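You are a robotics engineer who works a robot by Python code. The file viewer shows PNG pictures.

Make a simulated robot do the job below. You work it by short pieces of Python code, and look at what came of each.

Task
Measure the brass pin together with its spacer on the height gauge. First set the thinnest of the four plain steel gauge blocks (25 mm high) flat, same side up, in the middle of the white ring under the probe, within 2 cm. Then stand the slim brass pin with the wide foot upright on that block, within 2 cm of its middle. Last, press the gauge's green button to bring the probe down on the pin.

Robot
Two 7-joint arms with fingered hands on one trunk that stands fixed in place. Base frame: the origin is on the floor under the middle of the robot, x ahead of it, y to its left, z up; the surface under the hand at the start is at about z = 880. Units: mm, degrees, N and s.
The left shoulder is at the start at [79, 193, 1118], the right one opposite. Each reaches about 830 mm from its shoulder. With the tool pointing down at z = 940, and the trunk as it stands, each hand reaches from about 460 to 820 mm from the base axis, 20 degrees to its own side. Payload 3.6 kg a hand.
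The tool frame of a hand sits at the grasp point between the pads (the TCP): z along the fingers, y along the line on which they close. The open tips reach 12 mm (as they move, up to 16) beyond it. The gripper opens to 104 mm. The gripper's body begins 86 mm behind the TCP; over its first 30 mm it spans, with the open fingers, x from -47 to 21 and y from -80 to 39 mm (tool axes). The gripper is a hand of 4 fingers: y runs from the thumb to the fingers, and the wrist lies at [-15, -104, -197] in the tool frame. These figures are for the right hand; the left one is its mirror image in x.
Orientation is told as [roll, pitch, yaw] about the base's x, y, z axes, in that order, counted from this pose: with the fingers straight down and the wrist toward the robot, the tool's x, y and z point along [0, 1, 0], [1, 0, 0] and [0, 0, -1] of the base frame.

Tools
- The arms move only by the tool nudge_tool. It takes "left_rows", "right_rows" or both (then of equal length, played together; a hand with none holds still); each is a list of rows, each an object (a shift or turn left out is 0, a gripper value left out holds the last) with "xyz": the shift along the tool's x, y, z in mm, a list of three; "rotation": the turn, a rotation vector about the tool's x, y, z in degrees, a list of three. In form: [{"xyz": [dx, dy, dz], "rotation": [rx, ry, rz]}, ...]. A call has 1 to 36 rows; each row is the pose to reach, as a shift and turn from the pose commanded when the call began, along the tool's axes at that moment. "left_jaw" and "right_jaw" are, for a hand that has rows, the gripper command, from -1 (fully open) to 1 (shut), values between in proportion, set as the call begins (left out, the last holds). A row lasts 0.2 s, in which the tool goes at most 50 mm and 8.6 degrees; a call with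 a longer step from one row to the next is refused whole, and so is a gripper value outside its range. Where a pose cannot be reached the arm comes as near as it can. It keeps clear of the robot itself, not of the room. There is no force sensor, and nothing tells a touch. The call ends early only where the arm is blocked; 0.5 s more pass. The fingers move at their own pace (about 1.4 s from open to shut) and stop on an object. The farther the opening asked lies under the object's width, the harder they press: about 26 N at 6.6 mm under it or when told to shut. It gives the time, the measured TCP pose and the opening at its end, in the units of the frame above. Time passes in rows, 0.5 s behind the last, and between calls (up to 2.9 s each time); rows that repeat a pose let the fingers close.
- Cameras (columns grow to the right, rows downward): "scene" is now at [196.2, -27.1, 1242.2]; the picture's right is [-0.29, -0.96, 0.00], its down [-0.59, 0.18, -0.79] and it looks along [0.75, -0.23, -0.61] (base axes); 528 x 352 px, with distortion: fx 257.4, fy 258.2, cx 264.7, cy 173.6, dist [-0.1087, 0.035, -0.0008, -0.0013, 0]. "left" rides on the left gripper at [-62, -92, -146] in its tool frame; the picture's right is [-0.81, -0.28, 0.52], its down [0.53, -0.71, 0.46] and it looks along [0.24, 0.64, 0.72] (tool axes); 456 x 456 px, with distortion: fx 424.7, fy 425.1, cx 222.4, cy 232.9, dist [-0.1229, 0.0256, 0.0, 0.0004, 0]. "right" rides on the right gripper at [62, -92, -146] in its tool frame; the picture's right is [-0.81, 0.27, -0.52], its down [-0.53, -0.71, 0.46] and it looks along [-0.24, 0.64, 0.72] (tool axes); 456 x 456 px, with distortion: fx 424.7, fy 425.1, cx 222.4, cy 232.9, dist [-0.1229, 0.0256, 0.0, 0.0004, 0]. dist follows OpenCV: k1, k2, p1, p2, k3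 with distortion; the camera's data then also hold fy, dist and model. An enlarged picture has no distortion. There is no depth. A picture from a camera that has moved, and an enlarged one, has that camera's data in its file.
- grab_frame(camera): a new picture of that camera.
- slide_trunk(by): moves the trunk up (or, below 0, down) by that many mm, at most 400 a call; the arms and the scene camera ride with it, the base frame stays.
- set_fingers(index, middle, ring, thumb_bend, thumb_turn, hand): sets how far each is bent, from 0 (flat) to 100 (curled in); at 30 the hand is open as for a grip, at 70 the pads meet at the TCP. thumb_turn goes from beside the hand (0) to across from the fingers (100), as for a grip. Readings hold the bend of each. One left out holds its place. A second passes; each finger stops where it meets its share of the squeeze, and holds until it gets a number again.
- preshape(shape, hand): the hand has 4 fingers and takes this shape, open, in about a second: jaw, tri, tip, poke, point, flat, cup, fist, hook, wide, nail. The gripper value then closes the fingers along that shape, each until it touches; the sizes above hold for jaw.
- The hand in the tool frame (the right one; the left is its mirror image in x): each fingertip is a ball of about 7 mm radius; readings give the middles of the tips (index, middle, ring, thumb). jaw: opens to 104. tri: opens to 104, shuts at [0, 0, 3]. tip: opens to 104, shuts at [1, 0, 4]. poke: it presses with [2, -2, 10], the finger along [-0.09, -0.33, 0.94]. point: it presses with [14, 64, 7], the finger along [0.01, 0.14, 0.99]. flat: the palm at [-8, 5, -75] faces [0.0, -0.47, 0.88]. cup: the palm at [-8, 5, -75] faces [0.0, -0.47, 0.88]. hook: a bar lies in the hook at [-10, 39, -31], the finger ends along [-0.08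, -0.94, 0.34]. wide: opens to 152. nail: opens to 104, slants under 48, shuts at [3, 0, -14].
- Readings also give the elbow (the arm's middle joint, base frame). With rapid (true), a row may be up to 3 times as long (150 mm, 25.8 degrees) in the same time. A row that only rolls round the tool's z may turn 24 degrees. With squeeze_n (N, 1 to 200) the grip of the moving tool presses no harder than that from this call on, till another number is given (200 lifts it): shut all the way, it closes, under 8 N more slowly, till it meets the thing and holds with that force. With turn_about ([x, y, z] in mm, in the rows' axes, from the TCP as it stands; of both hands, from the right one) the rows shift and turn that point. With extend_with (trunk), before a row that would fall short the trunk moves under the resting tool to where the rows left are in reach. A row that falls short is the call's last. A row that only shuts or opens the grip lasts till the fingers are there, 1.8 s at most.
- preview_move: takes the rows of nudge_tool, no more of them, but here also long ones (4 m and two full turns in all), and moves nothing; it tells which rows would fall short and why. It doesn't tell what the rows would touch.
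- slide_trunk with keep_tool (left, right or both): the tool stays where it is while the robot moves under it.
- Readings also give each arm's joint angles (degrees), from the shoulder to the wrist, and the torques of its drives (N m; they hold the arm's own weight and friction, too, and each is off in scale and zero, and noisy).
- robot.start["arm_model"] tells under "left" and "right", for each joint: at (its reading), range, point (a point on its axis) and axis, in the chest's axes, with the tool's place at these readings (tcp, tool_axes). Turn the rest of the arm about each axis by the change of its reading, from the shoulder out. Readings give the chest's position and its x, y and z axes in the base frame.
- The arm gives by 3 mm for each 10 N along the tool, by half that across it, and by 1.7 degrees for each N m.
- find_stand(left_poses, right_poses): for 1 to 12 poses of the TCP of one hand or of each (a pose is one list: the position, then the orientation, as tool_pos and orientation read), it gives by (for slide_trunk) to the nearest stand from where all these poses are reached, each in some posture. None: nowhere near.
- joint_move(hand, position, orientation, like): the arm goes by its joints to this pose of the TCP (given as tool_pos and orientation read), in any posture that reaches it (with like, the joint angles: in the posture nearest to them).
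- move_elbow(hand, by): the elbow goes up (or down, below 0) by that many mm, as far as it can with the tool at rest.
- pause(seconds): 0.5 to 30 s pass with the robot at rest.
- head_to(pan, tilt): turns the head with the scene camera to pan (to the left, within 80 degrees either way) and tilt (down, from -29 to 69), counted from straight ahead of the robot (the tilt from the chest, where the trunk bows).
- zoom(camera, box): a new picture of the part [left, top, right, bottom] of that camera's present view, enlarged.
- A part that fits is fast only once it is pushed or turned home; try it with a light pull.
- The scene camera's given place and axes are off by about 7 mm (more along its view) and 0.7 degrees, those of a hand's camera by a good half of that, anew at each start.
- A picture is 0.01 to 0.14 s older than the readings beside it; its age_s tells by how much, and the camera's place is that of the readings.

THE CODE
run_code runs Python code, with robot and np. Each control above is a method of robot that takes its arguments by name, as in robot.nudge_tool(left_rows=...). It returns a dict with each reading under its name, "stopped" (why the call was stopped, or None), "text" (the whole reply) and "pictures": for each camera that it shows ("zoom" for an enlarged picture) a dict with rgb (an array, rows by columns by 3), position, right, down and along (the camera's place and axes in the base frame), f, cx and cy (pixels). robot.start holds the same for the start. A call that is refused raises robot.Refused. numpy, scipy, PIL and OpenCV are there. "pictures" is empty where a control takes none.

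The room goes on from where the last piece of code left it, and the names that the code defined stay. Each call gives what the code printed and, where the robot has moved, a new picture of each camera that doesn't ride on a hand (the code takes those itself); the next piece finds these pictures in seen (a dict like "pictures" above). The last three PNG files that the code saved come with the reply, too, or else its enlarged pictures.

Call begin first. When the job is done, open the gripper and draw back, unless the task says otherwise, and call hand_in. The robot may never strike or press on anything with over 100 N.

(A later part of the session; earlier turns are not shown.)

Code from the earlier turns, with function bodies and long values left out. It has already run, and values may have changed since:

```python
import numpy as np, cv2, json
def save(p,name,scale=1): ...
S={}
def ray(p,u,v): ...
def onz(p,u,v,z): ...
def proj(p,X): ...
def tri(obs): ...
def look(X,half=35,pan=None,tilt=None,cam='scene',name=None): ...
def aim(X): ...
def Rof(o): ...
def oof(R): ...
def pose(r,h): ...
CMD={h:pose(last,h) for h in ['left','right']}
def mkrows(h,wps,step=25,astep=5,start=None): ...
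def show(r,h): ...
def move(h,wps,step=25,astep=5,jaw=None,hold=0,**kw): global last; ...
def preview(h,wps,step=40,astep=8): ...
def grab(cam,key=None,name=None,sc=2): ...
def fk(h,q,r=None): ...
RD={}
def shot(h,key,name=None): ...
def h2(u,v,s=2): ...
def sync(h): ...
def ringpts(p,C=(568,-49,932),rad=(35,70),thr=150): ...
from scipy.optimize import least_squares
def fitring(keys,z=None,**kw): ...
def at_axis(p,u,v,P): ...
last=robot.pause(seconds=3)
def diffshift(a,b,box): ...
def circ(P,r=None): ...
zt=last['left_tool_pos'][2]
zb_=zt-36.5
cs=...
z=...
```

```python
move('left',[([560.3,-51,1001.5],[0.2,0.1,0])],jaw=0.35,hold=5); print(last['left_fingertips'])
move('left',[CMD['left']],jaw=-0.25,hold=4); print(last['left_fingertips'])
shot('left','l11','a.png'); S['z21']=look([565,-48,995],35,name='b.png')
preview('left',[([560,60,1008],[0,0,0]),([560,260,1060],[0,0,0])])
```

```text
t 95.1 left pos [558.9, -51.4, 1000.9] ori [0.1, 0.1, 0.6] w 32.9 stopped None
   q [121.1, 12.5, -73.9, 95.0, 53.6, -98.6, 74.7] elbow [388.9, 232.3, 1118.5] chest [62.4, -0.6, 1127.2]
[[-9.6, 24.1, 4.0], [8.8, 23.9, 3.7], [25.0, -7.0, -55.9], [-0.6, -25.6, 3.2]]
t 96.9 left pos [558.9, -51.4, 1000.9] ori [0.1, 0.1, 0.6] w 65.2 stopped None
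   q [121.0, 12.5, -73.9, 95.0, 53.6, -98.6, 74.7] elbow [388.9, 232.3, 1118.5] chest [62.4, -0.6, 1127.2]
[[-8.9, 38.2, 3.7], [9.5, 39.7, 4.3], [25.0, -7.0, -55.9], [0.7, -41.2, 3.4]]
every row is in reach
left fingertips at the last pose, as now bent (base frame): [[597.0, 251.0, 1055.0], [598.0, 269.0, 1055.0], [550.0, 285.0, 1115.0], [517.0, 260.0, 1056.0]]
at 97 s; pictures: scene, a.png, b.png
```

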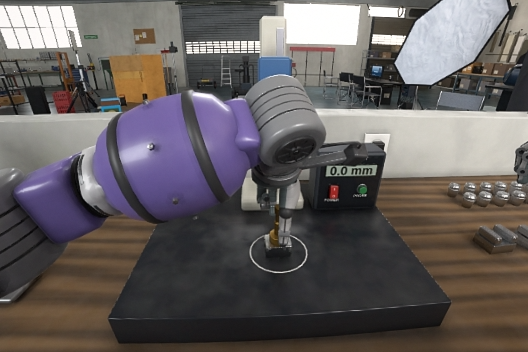

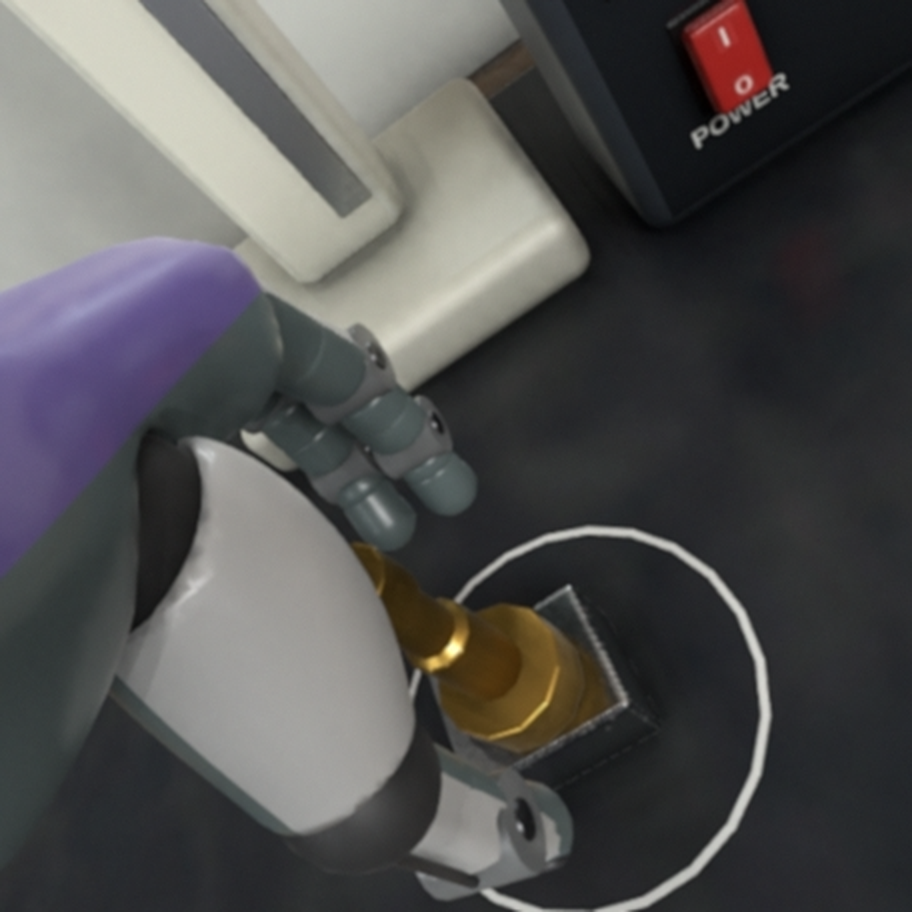

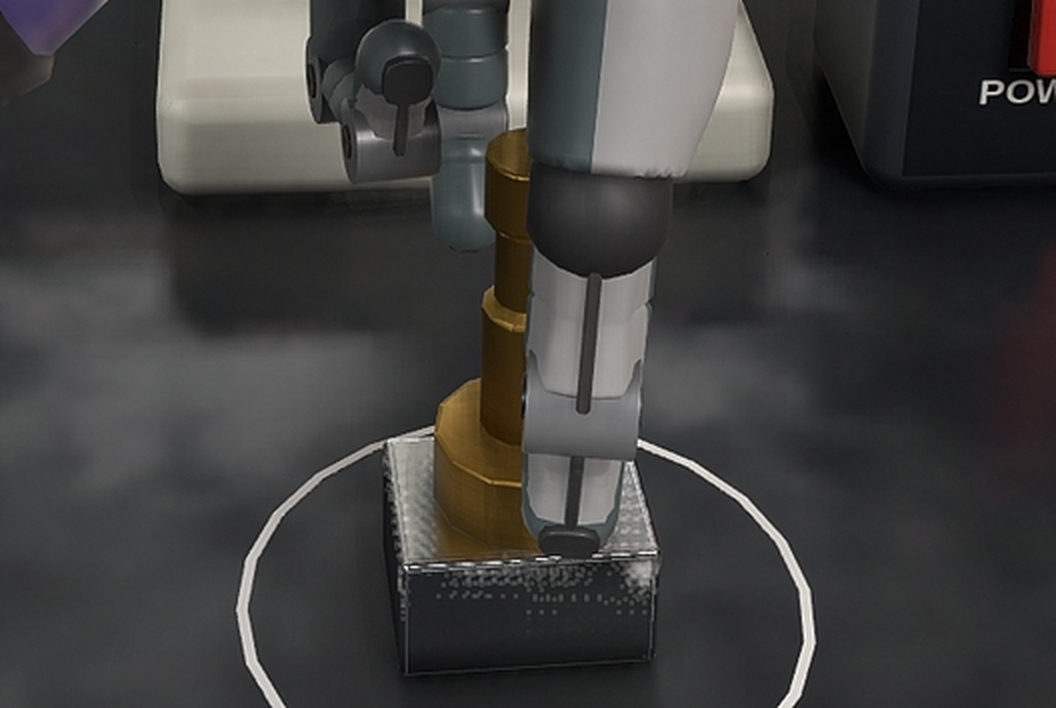

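```python
move('left',[([560,-35,1007],[0.2,0.1,0]),([560,30,1008],[0,0,0])],step=8,hold=1)
shot('left','l12','a.png')
move('left',[([560,80,1012],[0,0,0]),([560,270,1070],[0,0,0])],step=22,hold=2)
S['z22']=look([565,-48,995],40,name='b.png')
S['z23']=look([565,-48,1080],95,name='c.png')
```

```text
t 99.6 left pos [558.7, 29.6, 1008.7] ori [0.1, 0.0, 0.6] w 65.2 stopped None
   q [119.3, 26.2, -71.0, 104.7, 56.0, -97.9, 70.5] elbow [370.3, 304.3, 1117.2] chest [62.0, 0.3, 1128.5]
t 102.8 left pos [557.8, 270.7, 1068.9] ori [0.0, 0.0, 0.5] w 65.2 stopped None
   q [121.8, 59.9, -62.0, 104.7, 71.6, -89.9, 40.7] elbow [259.7, 450.7, 1129.9] chest [62.2, -0.5, 1127.0]
at 103 s; pictures: scene, a.png, b.png, c.png
```

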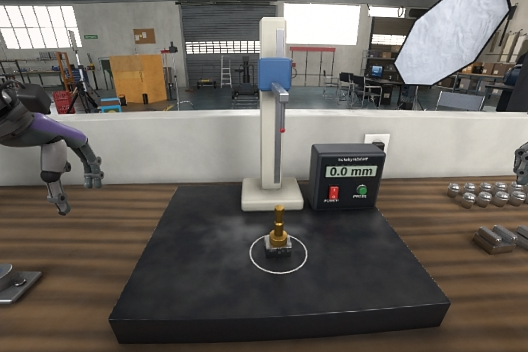

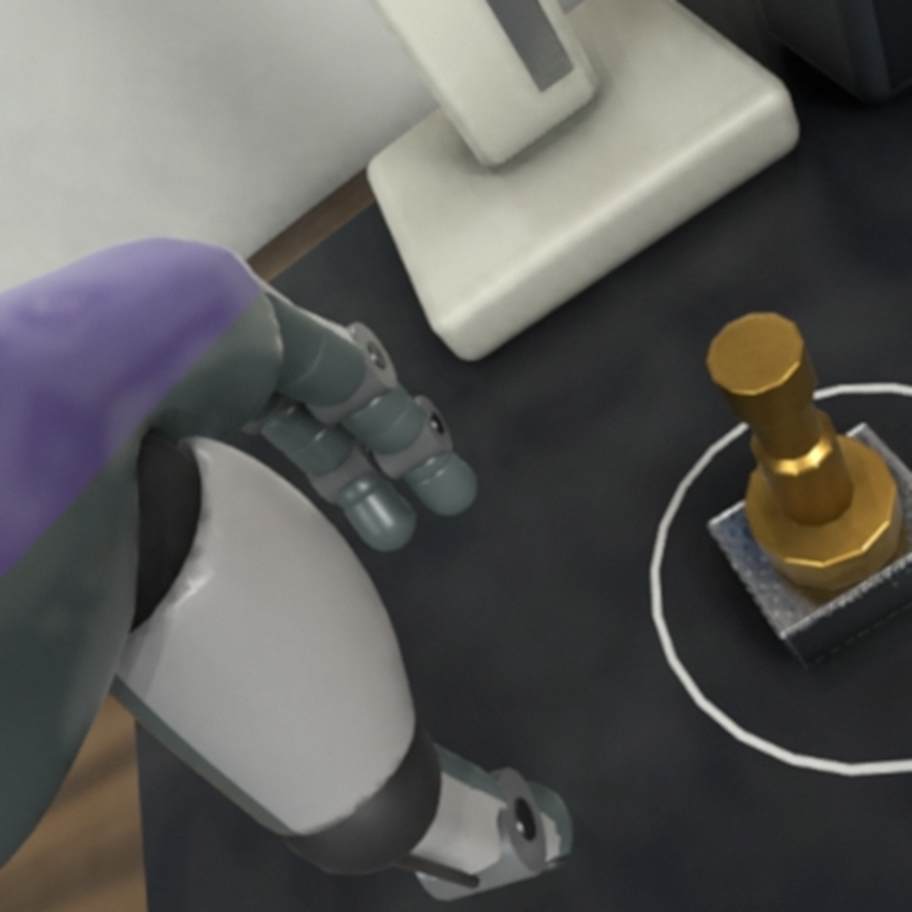

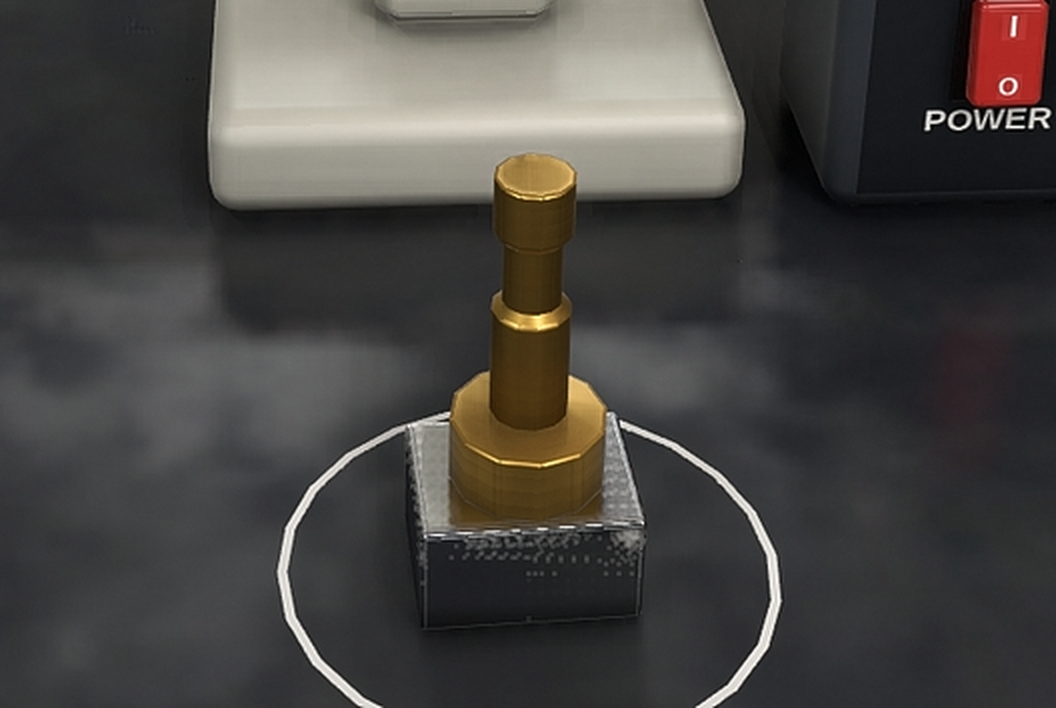

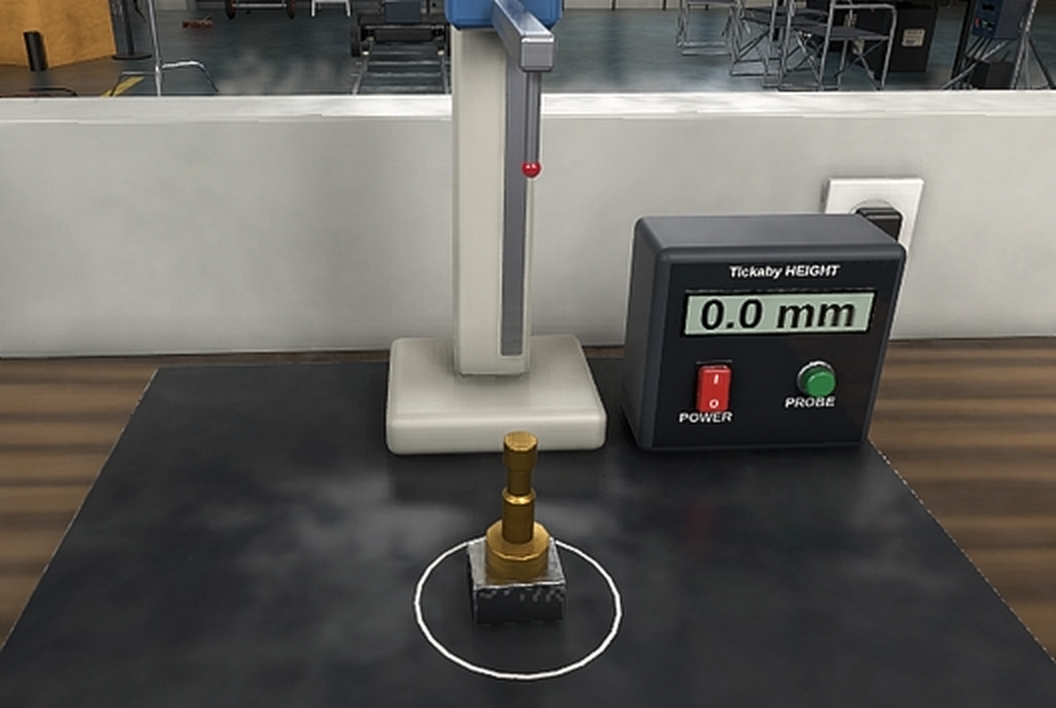

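```python
def campose(h,pos,ori):
    ref=S['l12'] if h=='left' else S['r13']; p,R=pose(RD['l12' if h=='left' else 'r13'],h)
    Rn=Rof(ori); M=Rn@R.T; c=dict(ref)
    c['position']=np.array(pos)+M@(ref['position']-p)
    for k in ['right','down','along']: c[k]=M@ref[k]
    return c
for pos,ori in [([640,170,1100],[0,-30,-60]),([620,190,1100],[0,-35,-55]),([600,190,1100],[0,-35,-50]),([640,190,1080],[0,-40,-60])]:
    c=campose('left',pos,ori); print(pos,ori,c['position'],proj(c,[[565,-49,1160],[565,-49,1038],[565,-49,941]]).ravel())
sync('left')
preview('left',[([620,190,1100],[0,-35,-55])])
```

```text
[640, 170, 1100] [0, -30, -60] [ 509.3  271.1 1180.9] [388.7 -16.7 467.  136.1 511.9 235.1]
[620, 190, 1100] [0, -35, -55] [ 477.2  284.6 1167.3] [400.   -0.8 479.1 144.4 527.2 243.8]
[600, 190, 1100] [0, -35, -50] [ 449.5  271.8 1167.3] [399.7  -0.4 479.5 146.3 528.  246.4]
[640, 190, 1080] [0, -40, -60] [ 503.4  301.2 1133.1] [394.1  -5.5 478.1 136.6 532.6 239.9]
every row is in reach
left fingertips at the last pose, as now bent (base frame): [[632.0, 156.0, 1120.0], [647.0, 166.0, 1120.0], [618.0, 235.0, 1142.0], [601.0, 215.0, 1075.0]]
at 103 s; pictures: scene
```

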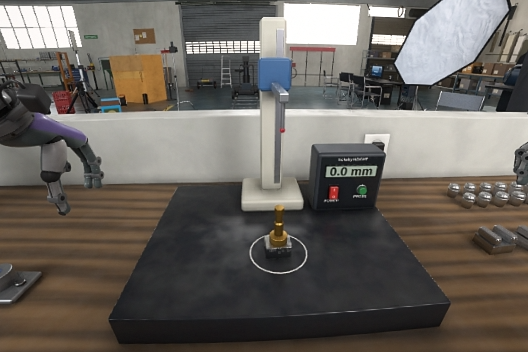

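```python
for pos,ori in [([600,190,1110],[0,-40,-70]),([590,190,1110],[0,-45,-68]),([580,200,1120],[0,-40,-72]),([570,200,1120],[0,-45,-65])]:
    c=campose('left',pos,ori); print(pos,ori,c['position'],proj(c,[[565,-49,1160],[565,-49,1038],[565,-49,941]]).ravel(), 'wrist',np.array(pos)+Rof(ori)@[15,-104,-197])
preview('left',[([580,200,1120],[0,-40,-72])])
```

```text
[600, 190, 1110] [0, -40, -70] [ 484.8  323.3 1163.1] [328.1  89.4 402.1 207.7 452.3 293.1] wrist [ 543.5  389.  1194.1]
[590, 190, 1110] [0, -45, -68] [ 468.7  322.9 1148.6] [337.7 109.5 412.8 227.7 465.8 316.1] wrist [ 524.2  393.  1175.8]
[580, 200, 1120] [0, -40, -72] [ 469.5  337.2 1173.1] [309.4 115.7 379.6 225.8 428.  305.4] wrist [ 530.5  400.8 1204.1]
[570, 200, 1120] [0, -45, -65] [ 441.9  326.3 1158.6] [339.8 122.2 412.2 236.4 463.4 321.7] wrist [ 493.6  399.2 1185.8]
every row is in reach
left fingertips at the last pose, as now bent (base frame): [[581.0, 166.0, 1143.0], [598.0, 171.0, 1143.0], [590.0, 247.0, 1159.0], [570.0, 227.0, 1092.0]]
at 103 s; pictures: scene
```

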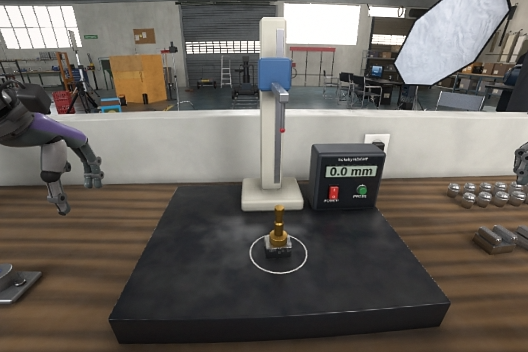

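```python
move('left',[([580,200,1120],[0,-40,-72])],step=20,astep=5,hold=3)
shot('left','l13','a.png')
z=robot.zoom(camera='left',box=[240,90,456,306+20])['pictures']['zoom']; S['lz8']=z; save(z,'b.png',2)
```

```text
t 106.8 left pos [580.3, 200.8, 1120.7] ori [0.1, -40.1, -72.0] w 65.2 stopped None
   q [101.8, 53.2, -38.8, 77.4, 130.1, -71.4, -51.5] elbow [276.5, 431.2, 1069.1] chest [61.6, 0.1, 1125.0]
at 107 s; pictures: scene, a.png, b.png
```

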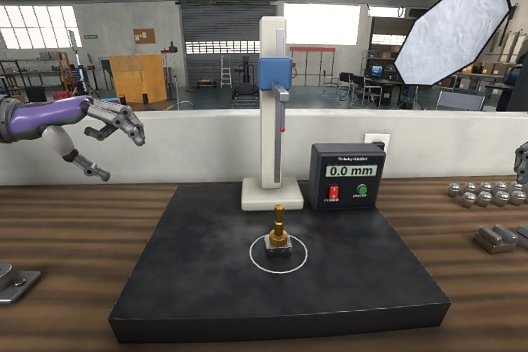

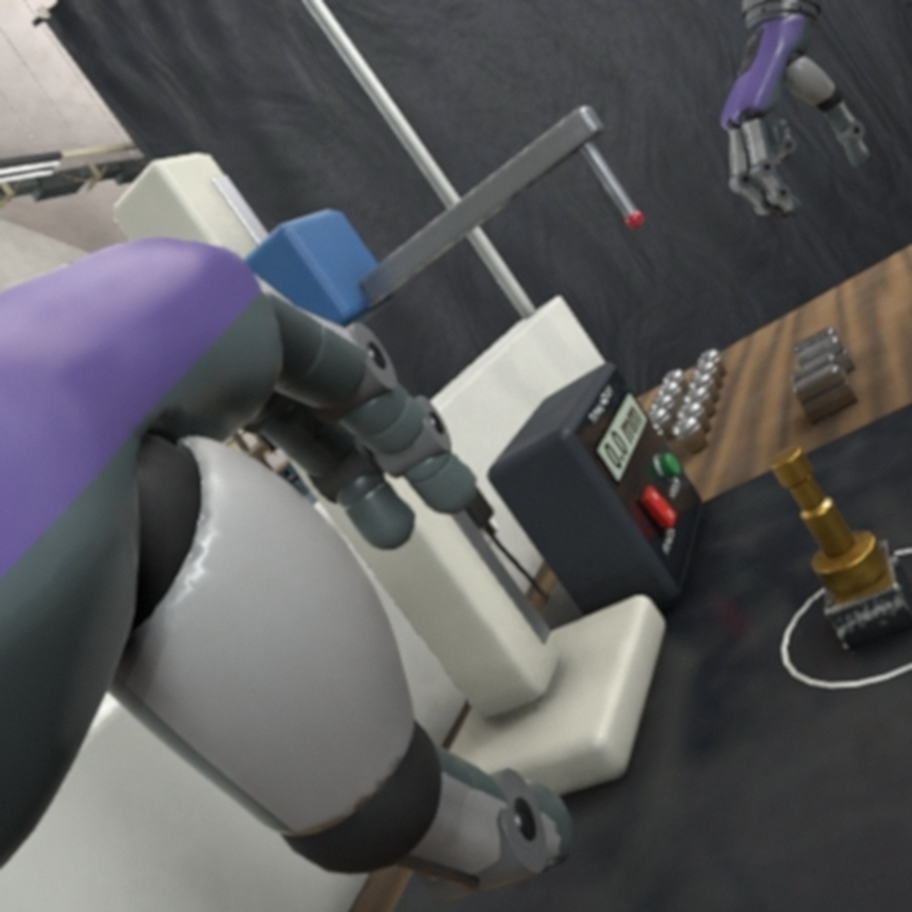

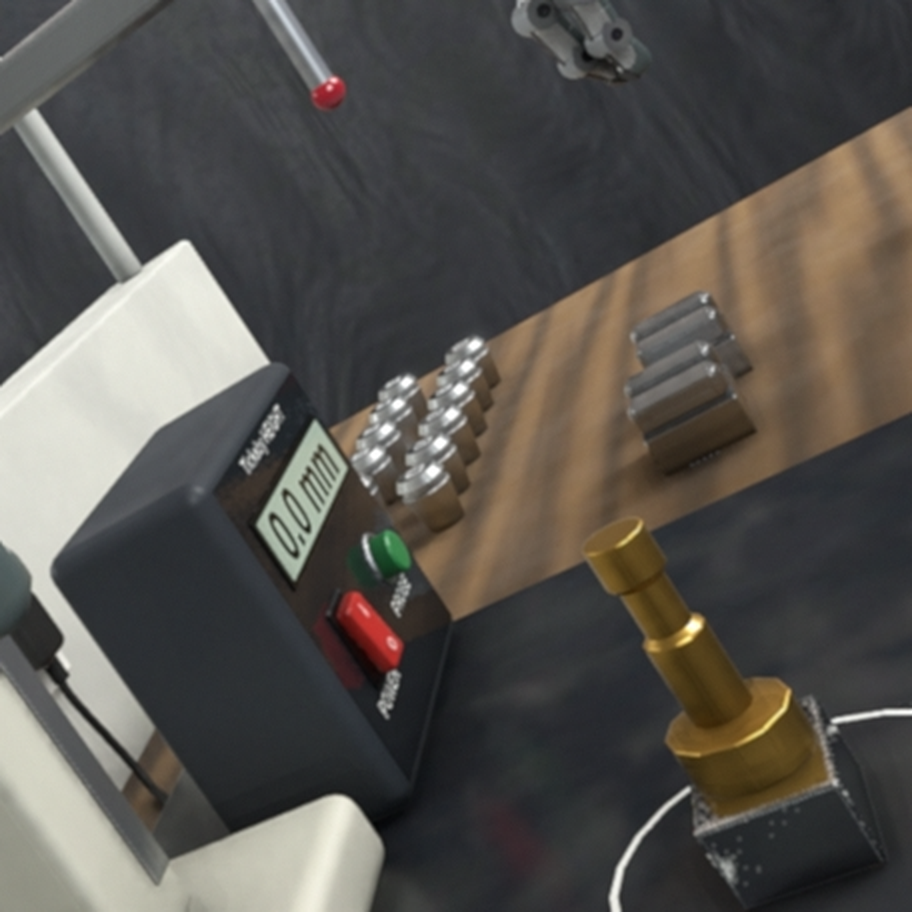

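```python
print('probe',tri([(S['lz8'],*h2(328,92)),(S['z23'],*h2(531,169))]))
print('pin top',tri([(S['lz8'],*h2(614,537)),(S['z23'],*h2(520,441))]))
print('pin foot',tri([(S['lz8'],*h2(729,718)),(S['z23'],*h2(518,541))]))
print('button',tri([(S['lz8'],*h2(398,549)),(S['z23'],*h2(820,383))]), tri([(S['r0'],*h2(274,300)),(S['z23'],*h2(820,383))]),tri([(S['r0'],*h2(274,300)),(S['lz8'],*h2(398,549))]))
print('power',tri([(S['lz8'],*h2(374,632)),(S['z23'],*h2(715,389))]))
last=robot.preshape(shape='poke',hand='right'); print(last['right_fingertips'],last['right_bend']); show(last,'right')
sync('right')
for ori in ([0,-90,0],[0,-75,0],[0,-60,0],[0,-45,0]):
    R=Rof(ori); print(ori,'finger',R@[-0.09,-0.33,0.94],'tip',R@[2,-2,10],'wrist',R@[-15,-104,-197],'cam',R@[62,-92,-146])
aim([500,-480,1100]); S['z24']=look(last['right_tool_pos']+np.array([0,0,50]),50,name='a.png')
```

```text
probe (array([ 556.7,  -48. , 1164.1]), [2.2, 2.2])
pin top (array([ 556.8,  -46. , 1035.6]), [3.6, 3.6])
pin foot (array([557. , -46.3, 979. ]), [3.4, 3.4])
button (array([ 671.8, -239.5,  997.1]), [3.6, 3.6]) (array([ 685.9, -246.7,  992.7]), [0.5, 0.5]) (array([ 676.5, -247.3,  994.7]), [4.8, 4.8])
power (array([ 674.5, -176.9,  992.9]), [3.9, 3.9])
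[[1.4, 6.0, 5.6], [-8.9, -2.6, -45.1], [-25.0, -7.2, -48.9], [10.9, 0.6, -38.2]] [67.0, 91.0, 91.0, 100.0, 96.0]
t 108.4 right pos [502.4, -479.6, 1089.6] ori [-0.1, 0.3, 29.8] w 0.1 stopped None
   q [113.4, 73.2, -41.8, 72.5, 94.3, -96.0, -29.1] elbow [190.5, -486.6, 1121.8] chest [61.5, 0.1, 1125.0]
[0, -90, 0] finger [ 0.9 -0.1 -0.3] tip [10.  2. -2.] wrist [-197.  -15. -104.] cam [-146.   62.  -92.]
[0, -75, 0] finger [ 0.8 -0.1 -0.6] tip [ 9.1  2.  -4.5] wrist [-217.2  -15.   -49.5] cam [-164.8   62.   -51.1]
[0, -60, 0] finger [ 0.6 -0.1 -0.8] tip [ 7.7  2.  -6.7] wrist [-222.6  -15.     8.4] cam [-172.4   62.    -6.7]
[0, -45, 0] finger [ 0.4 -0.1 -0.9] tip [ 5.7  2.  -8.5] wrist [-212.8  -15.    65.8] cam [-168.3   62.    38.2]
at 110 s; pictures: scene, a.png
```

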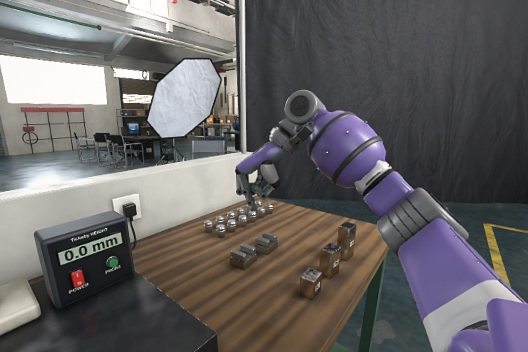

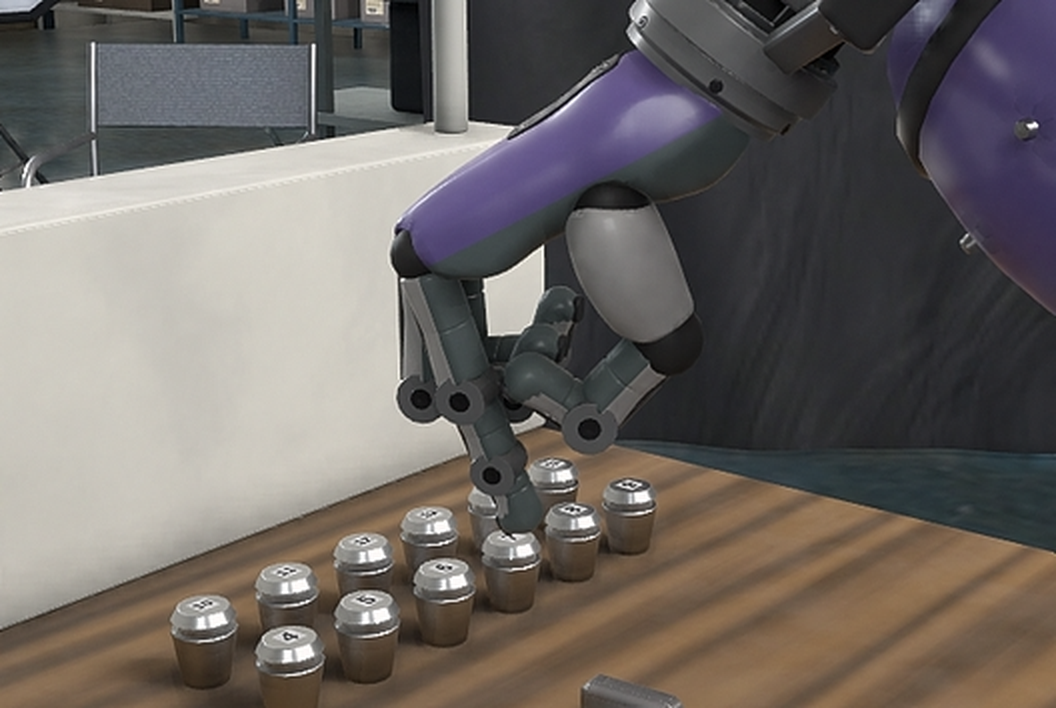

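```python
sync('right')
preview('right',[([580,-300,1070],[0,-55,0]),([630,-248,995],[0,-55,0]),([675,-248,992],[0,-55,0])],step=25,astep=6)
print(robot.find_stand(right_poses=[[580,-300,1070,0,-55,0],[675,-248,992,0,-55,0]])['text'])
```

```text
every row is in reach
right fingertips at the last pose, as now bent (base frame): [[677.0, -245.0, 993.0], [633.0, -256.0, 1018.0], [625.0, -272.0, 1020.0], [638.0, -241.0, 1015.0]]
by: 0.0
at 110 s; pictures: scene
```

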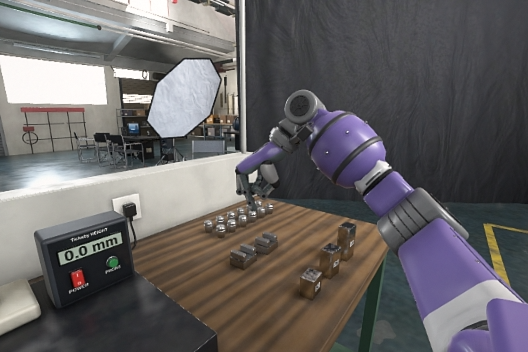

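```python
move('right',[([580,-300,1070],[0,-55,0])],step=20,astep=4,hold=2)
print(last['right_fingertips'],last['right_bend'])
robot.head_to(pan=-30,tilt=35); grab('scene','s5','b.png'); shot('right','r14','a.png')
print(np.array(fk('right',last['right_joint angles'])[2]))
```

```text
t 114.2 right pos [581.3, -300.9, 1073.3] ori [0.5, -55.3, -0.3] w 0.1 stopped None
   q [86.3, 84.0, -56.2, 130.3, -5.6, -45.2, 90.9] elbow [134.0, -497.6, 1097.6] chest [61.5, 0.1, 1125.0]
[[1.4, 1.2, 3.1], [-8.4, -3.8, -46.6], [-25.2, -7.6, -55.3], [6.4, -2.9, -40.9]] [71.0, 93.0, 95.0, 100.0, 100.0]
[[  78.5 -124.5 1114.5]
 [  78.5 -192.5 1114.5]
 [  86.5 -285.6 1108.8]
 [ 134.1 -500.3 1094.9]
 [ 219.7 -455.3 1094.8]
 [ 357.7 -316.5 1098.6]
 [ 412.6 -316.5 1100.8]]
at 115 s; pictures: scene, b.png, a.png
```

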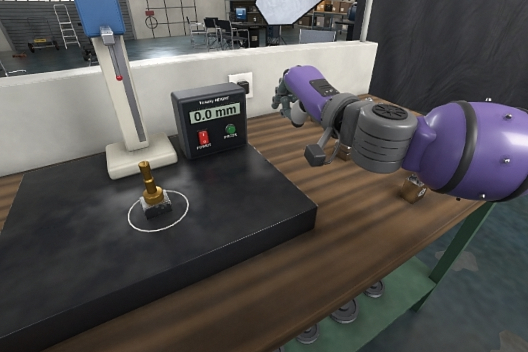

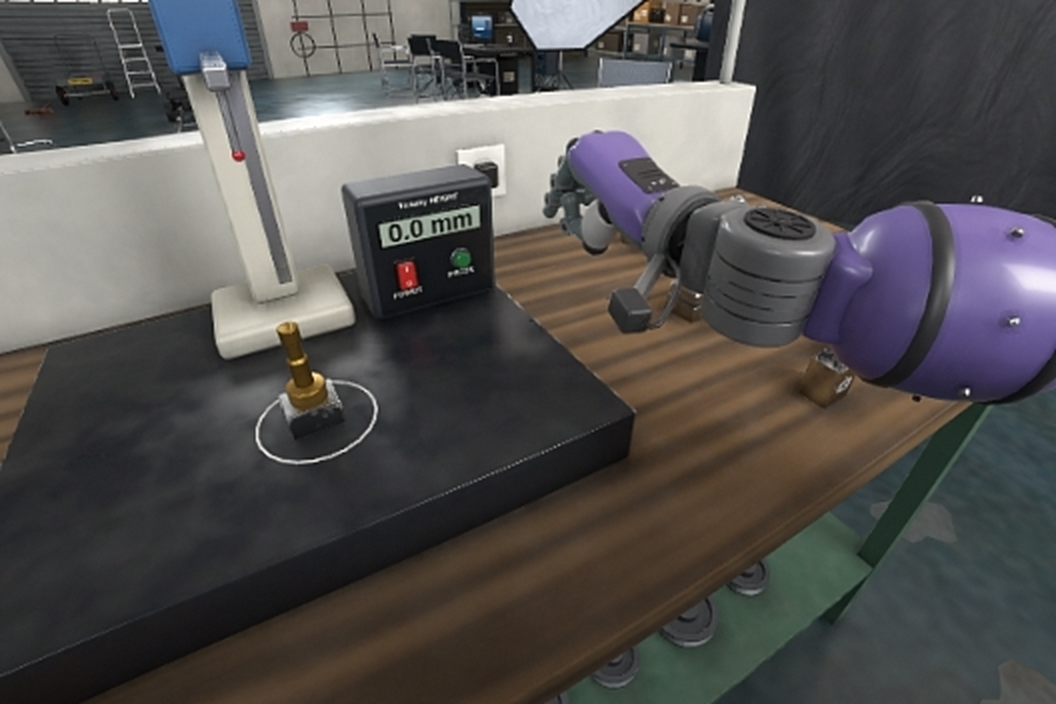

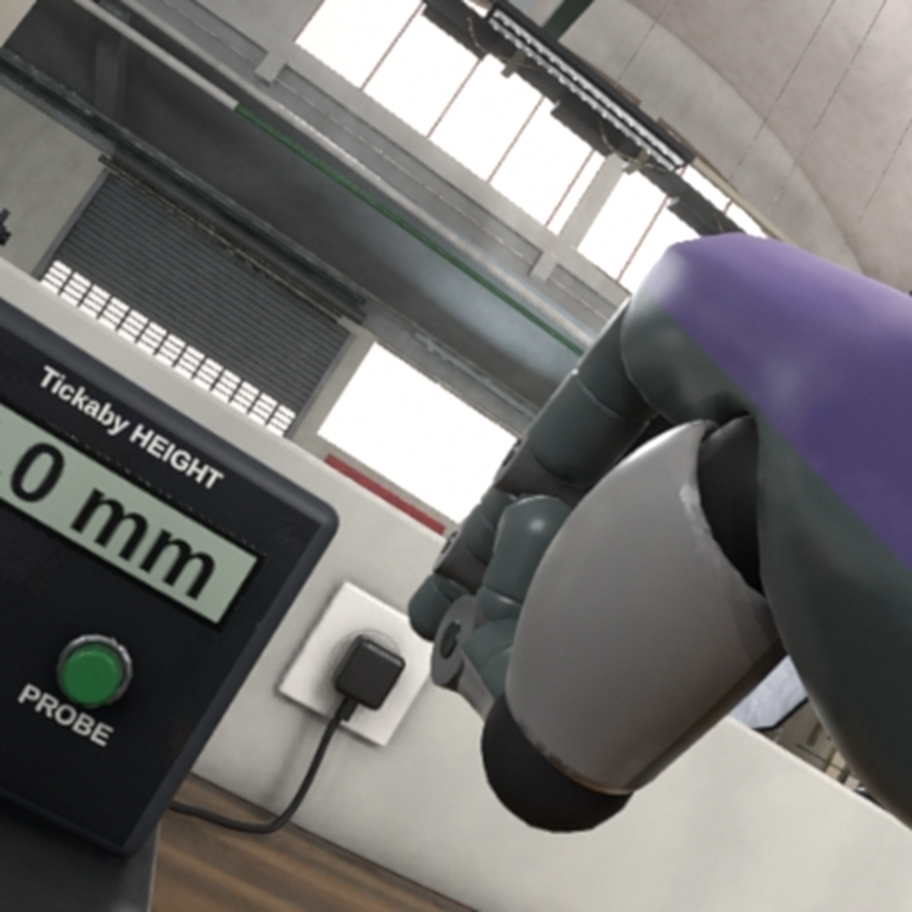

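```python
Bp,e=tri([(S['r0'],*h2(274,300)),(S['r14'],*h2(89,675))]);print(Bp,e)
sync('right')
move('right',[([615,-252,1015],[0,-55,0]),([643,-248,995],[0,-55,0])],step=12,hold=3)
p,R=pose(last,'right'); tip=p+R@np.array(last['right_fingertips'][0]); print('tip',tip,last['right_fingertips'])
shot('right','r15','a.png'); print(proj(S['r15'],[tip,Bp])*2+0.5)
S['z25']=look(Bp+[-20,0,0],30,name='b.png'); print(proj(S['z25'],[tip,Bp])*2+0.5)
S['lz9']=look(Bp+[-20,0,0],50,cam='left',name='c.png'); print(proj(S['lz9'],[tip,Bp])*2+0.5)
```

```text
[ 680.1 -246.7  998. ] [0.5, 0.5]
t 118.1 right pos [639.7, -246.7, 992.3] ori [-0.4, -54.9, 0.4] w 0.1 stopped None
   q [82.0, 64.3, -61.7, 117.8, -20.3, -49.2, 91.0] elbow [210.0, -464.0, 1026.5] chest [61.4, 0.2, 1130.1]
tip [ 642.9 -245.3  991.5] [[1.4, 1.2, 3.1], [-8.4, -3.8, -46.6], [-25.2, -7.6, -55.3], [6.4, -2.9, -40.9]]
[[431.5 621.8]
 [413.5 572.3]]
[[567.9 437.8]
 [489.7 328.1]]
[[572.2 455.3]
 [352.3 518.7]]
at 118 s; pictures: scene, a.png, b.png, c.png
```

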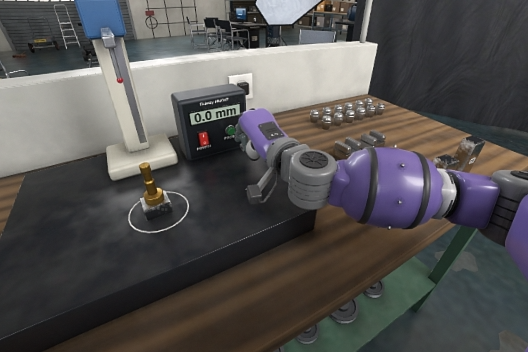

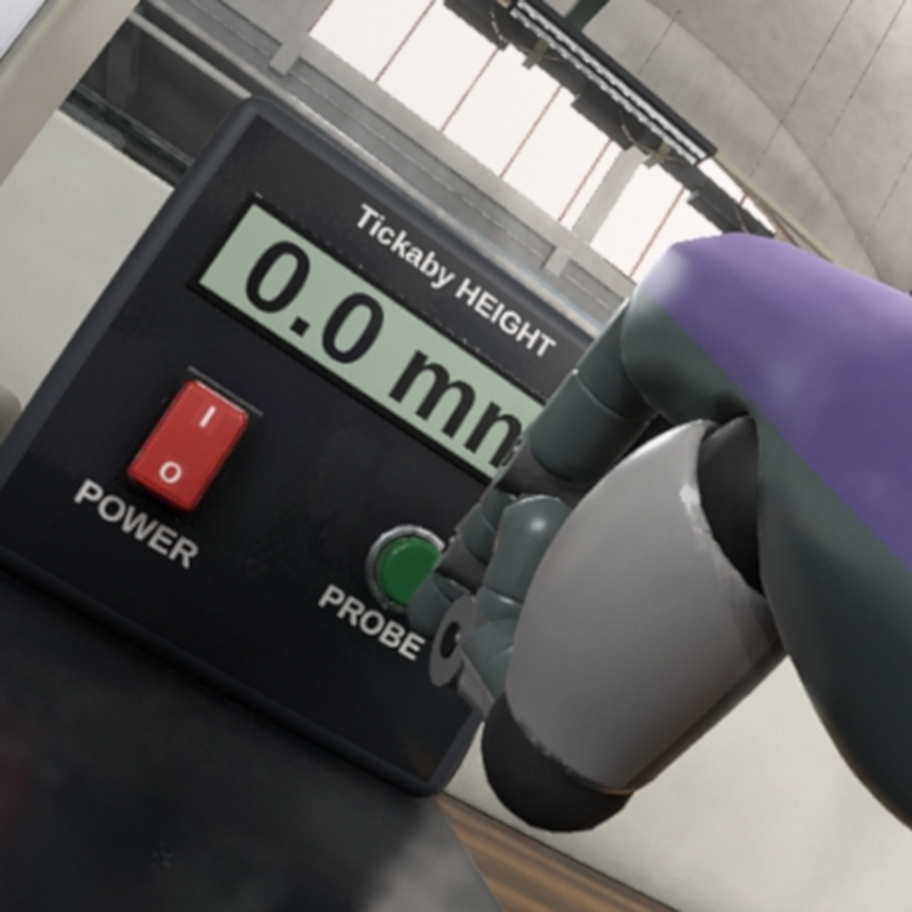

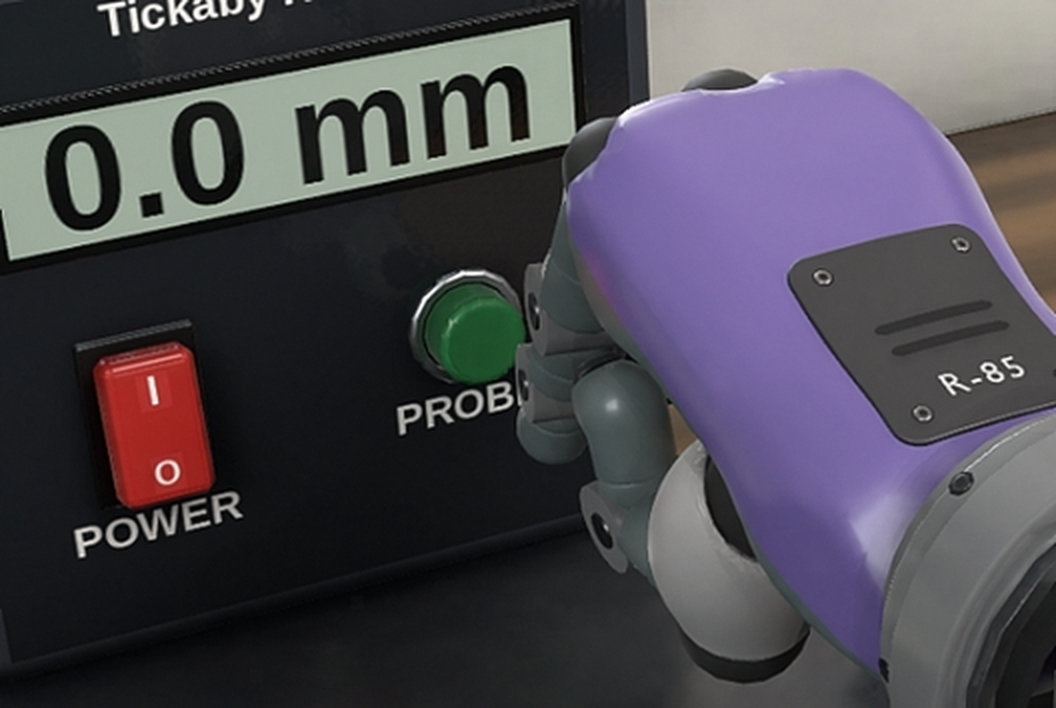

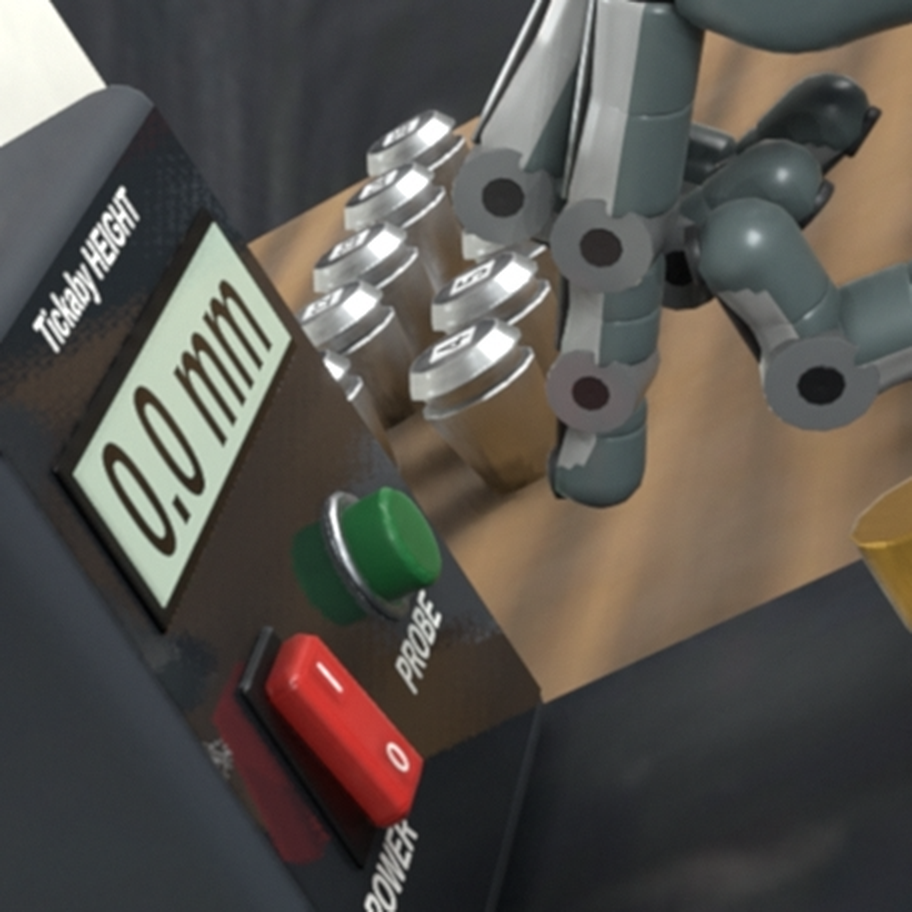

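```python
tipo=[(S['z25'],*h2(552,430)),(S['lz9'],*h2(600,465)),(S['r15'],*h2(439,613))]
bto=[(S['z25'],*h2(486,340)),(S['lz9'],*h2(410,537)),(S['r15'],*h2(413,573))]
ds=[]
for idx in [(0,1),(1,2),(0,2),(0,1,2)]:
    a=tri([tipo[i] for i in idx]);b=tri([bto[i] for i in idx]);print(idx,a,b,b[0]-a[0]);ds.append(b[0]-a[0])
print(CMD['right'][0],last['right_tool_pos'])
```

```text
(0, 1) (array([ 639.9, -241.1,  992.2]), [3.0, 3.0]) (array([ 673.6, -243.2,  995.1]), [3.5, 3.5]) [33.7 -2.1  3. ]
(1, 2) (array([ 639. , -243.4,  991.5]), [2.8, 2.8]) (array([ 671.7, -243.2,  995. ]), [3.1, 3.1]) [32.8  0.2  3.5]
(0, 2) (array([ 643.2, -244.1,  993.7]), [1.6, 1.6]) (array([ 676.3, -244.9,  997.7]), [0.7, 0.7]) [33.1 -0.8  4. ]
(0, 1, 2) (array([ 640. , -242.7,  992.6]), [2.8, 3.8, 2.4]) (array([ 673.1, -243.5,  996.1]), [2.8, 4.4, 2.0]) [33.1 -0.9  3.5]
[ 643. -248.  995.] [639.7, -246.7, 992.3]
at 118 s; pictures: none, as the robot has not moved
```

```python
sync('right')
move('right',[([657,-247.5,996],[0,-55,0])],step=6,hold=3)
shot('right','r16','a.png')
S['z26']=look(Bp+[-10,0,0],22,name='b.png')
S['lz10']=look(Bp+[-20,0,0],50,cam='left',name='c.png'); print(last['right_joint torques'],last['right_fingertips'][0])
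```

```text
t 119.4 right pos [656.5, -247.5, 997.3] ori [-0.4, -54.9, 0.4] w 0.1 stopped None
   q [86.0, 62.8, -63.7, 114.4, -18.5, -47.7, 90.4] elbow [223.7, -456.7, 1030.7] chest [63.7, -0.7, 1126.5]
[12.17, 4.86, 7.49, 1.47, -0.66, -0.08, -0.02] [1.4, 1.2, 3.1]
at 119 s; pictures: scene, a.png, b.png, c.png
```

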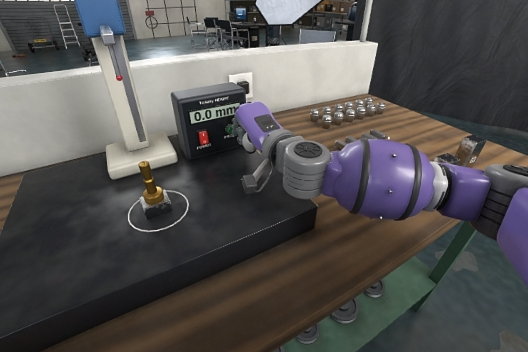

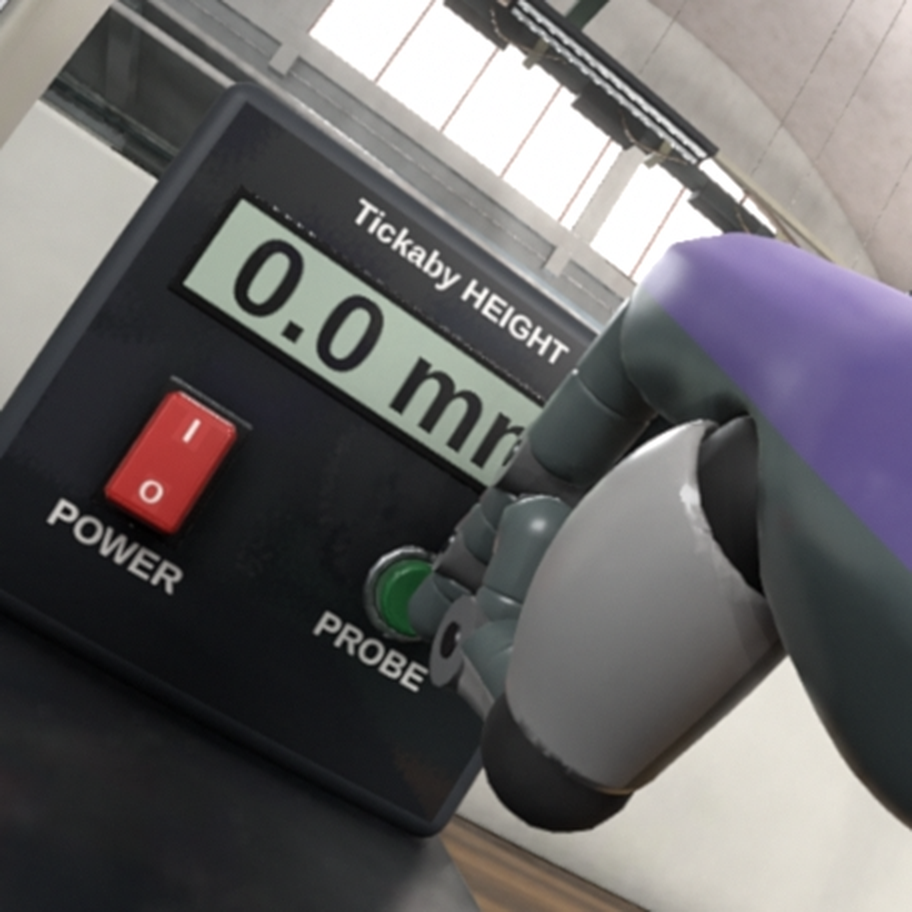

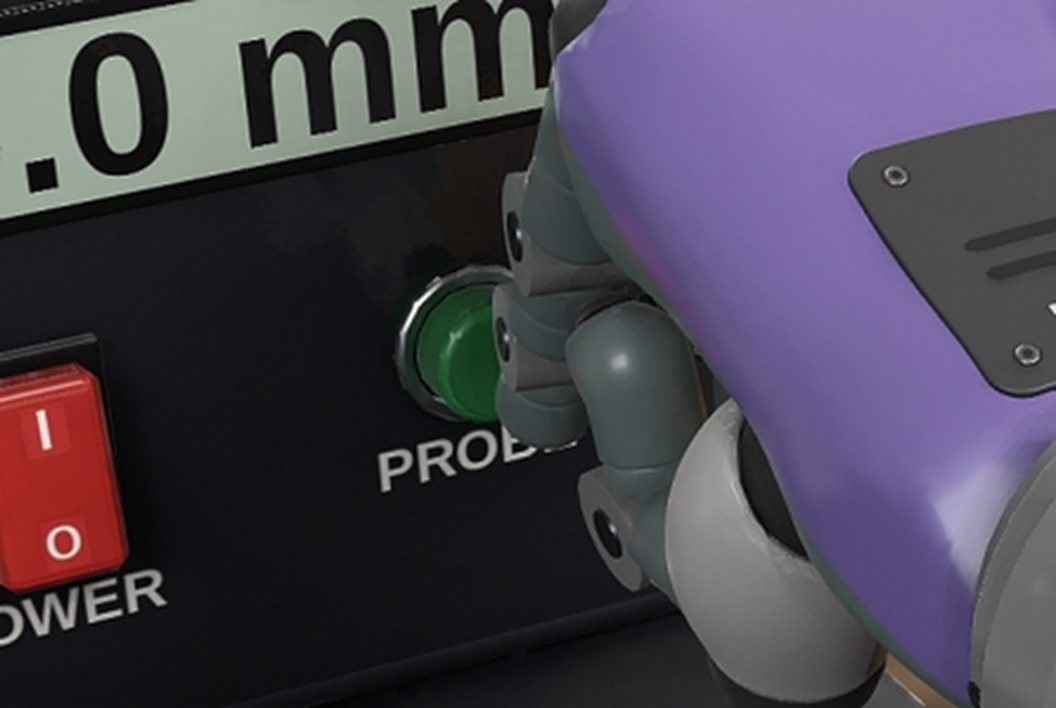

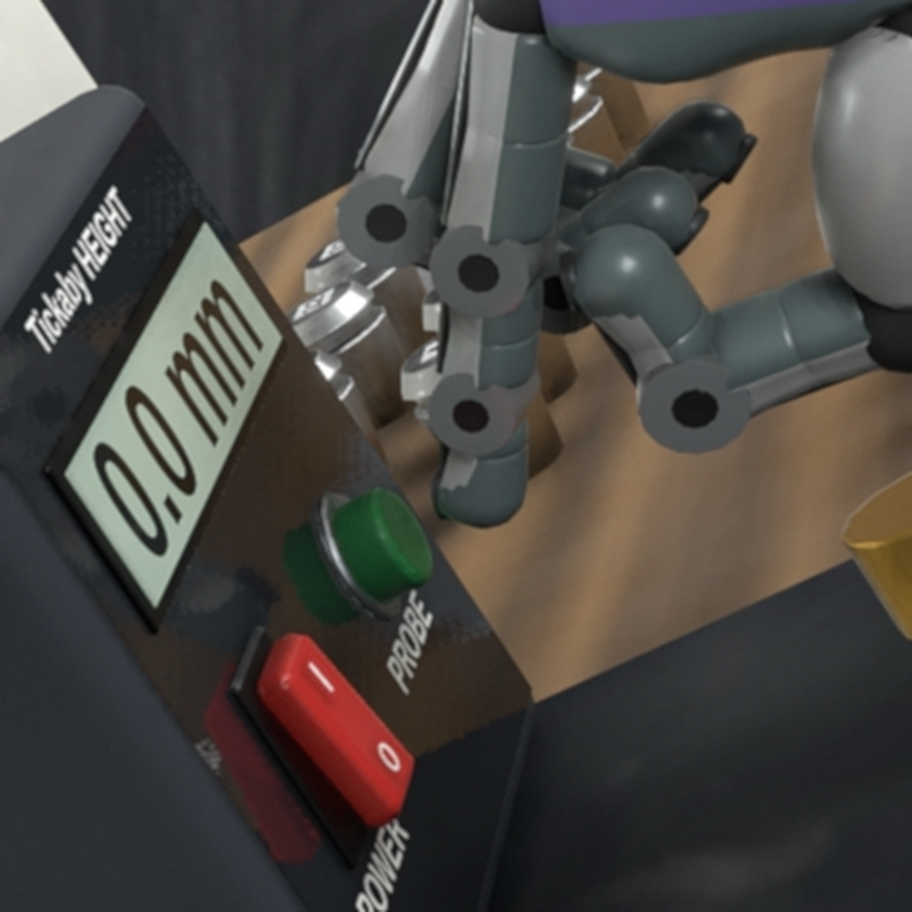

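```python
def ballpos():
    p=grab('scene'); g=p['rgb'].astype(int)[40:175,105:150]
    m=(g[...,0]>110)&(g[...,0]-g[...,1]>60)&(g[...,0]-g[...,2]>50)
    v,u=np.nonzero(m); return (u.mean()+105,v.mean()+40) if len(u) else None
b0=ballpos(); print(b0)
for x in [664,666.5,668.5,670.5,672.5]:
    move('right',[([x,-247.5,995.5],[0,-55,0])],step=4,hold=1)
    b=ballpos(); print('   ball',b,last['right_joint torques'],last['right_fingertips'][0])
    if b is None or abs(b[1]-b0[1])>2.5: break
S['lz11']=look(Bp+[-20,0,0],50,cam='left',name='c.png'); shot('right','r17','a.png')
```

```text
(np.float64(118.75), np.float64(77.4))
t 120.5 right pos [664.9, -247.8, 996.5] ori [-0.4, -54.9, 0.4] w 0.1 stopped None
   q [86.4, 61.7, -63.6, 112.8, -18.3, -47.0, 90.0] elbow [228.5, -452.7, 1028.4] chest [63.7, -0.7, 1126.5]
   ball (np.float64(118.85714285714286), np.float64(77.47619047619048)) [12.83, 4.88, 7.54, 1.15, -0.67, -0.03, -0.02] [3.8, -0.9, 1.4]
t 121.4 right pos [666.7, -248.0, 997.4] ori [-0.4, -54.9, 0.4] w 0.1 stopped None
   q [86.5, 61.4, -63.5, 112.2, -18.2, -46.6, 89.8] elbow [228.1, -452.9, 1028.5] chest [63.5, -0.7, 1126.5]
   ball (np.float64(123.85714285714286), np.float64(95.92857142857143)) [13.16, 4.6, 7.79, 1.61, -0.67, -0.14, -0.02] [1.3, -1.2, 3.2]
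at 124 s; pictures: scene, c.png, a.png
```

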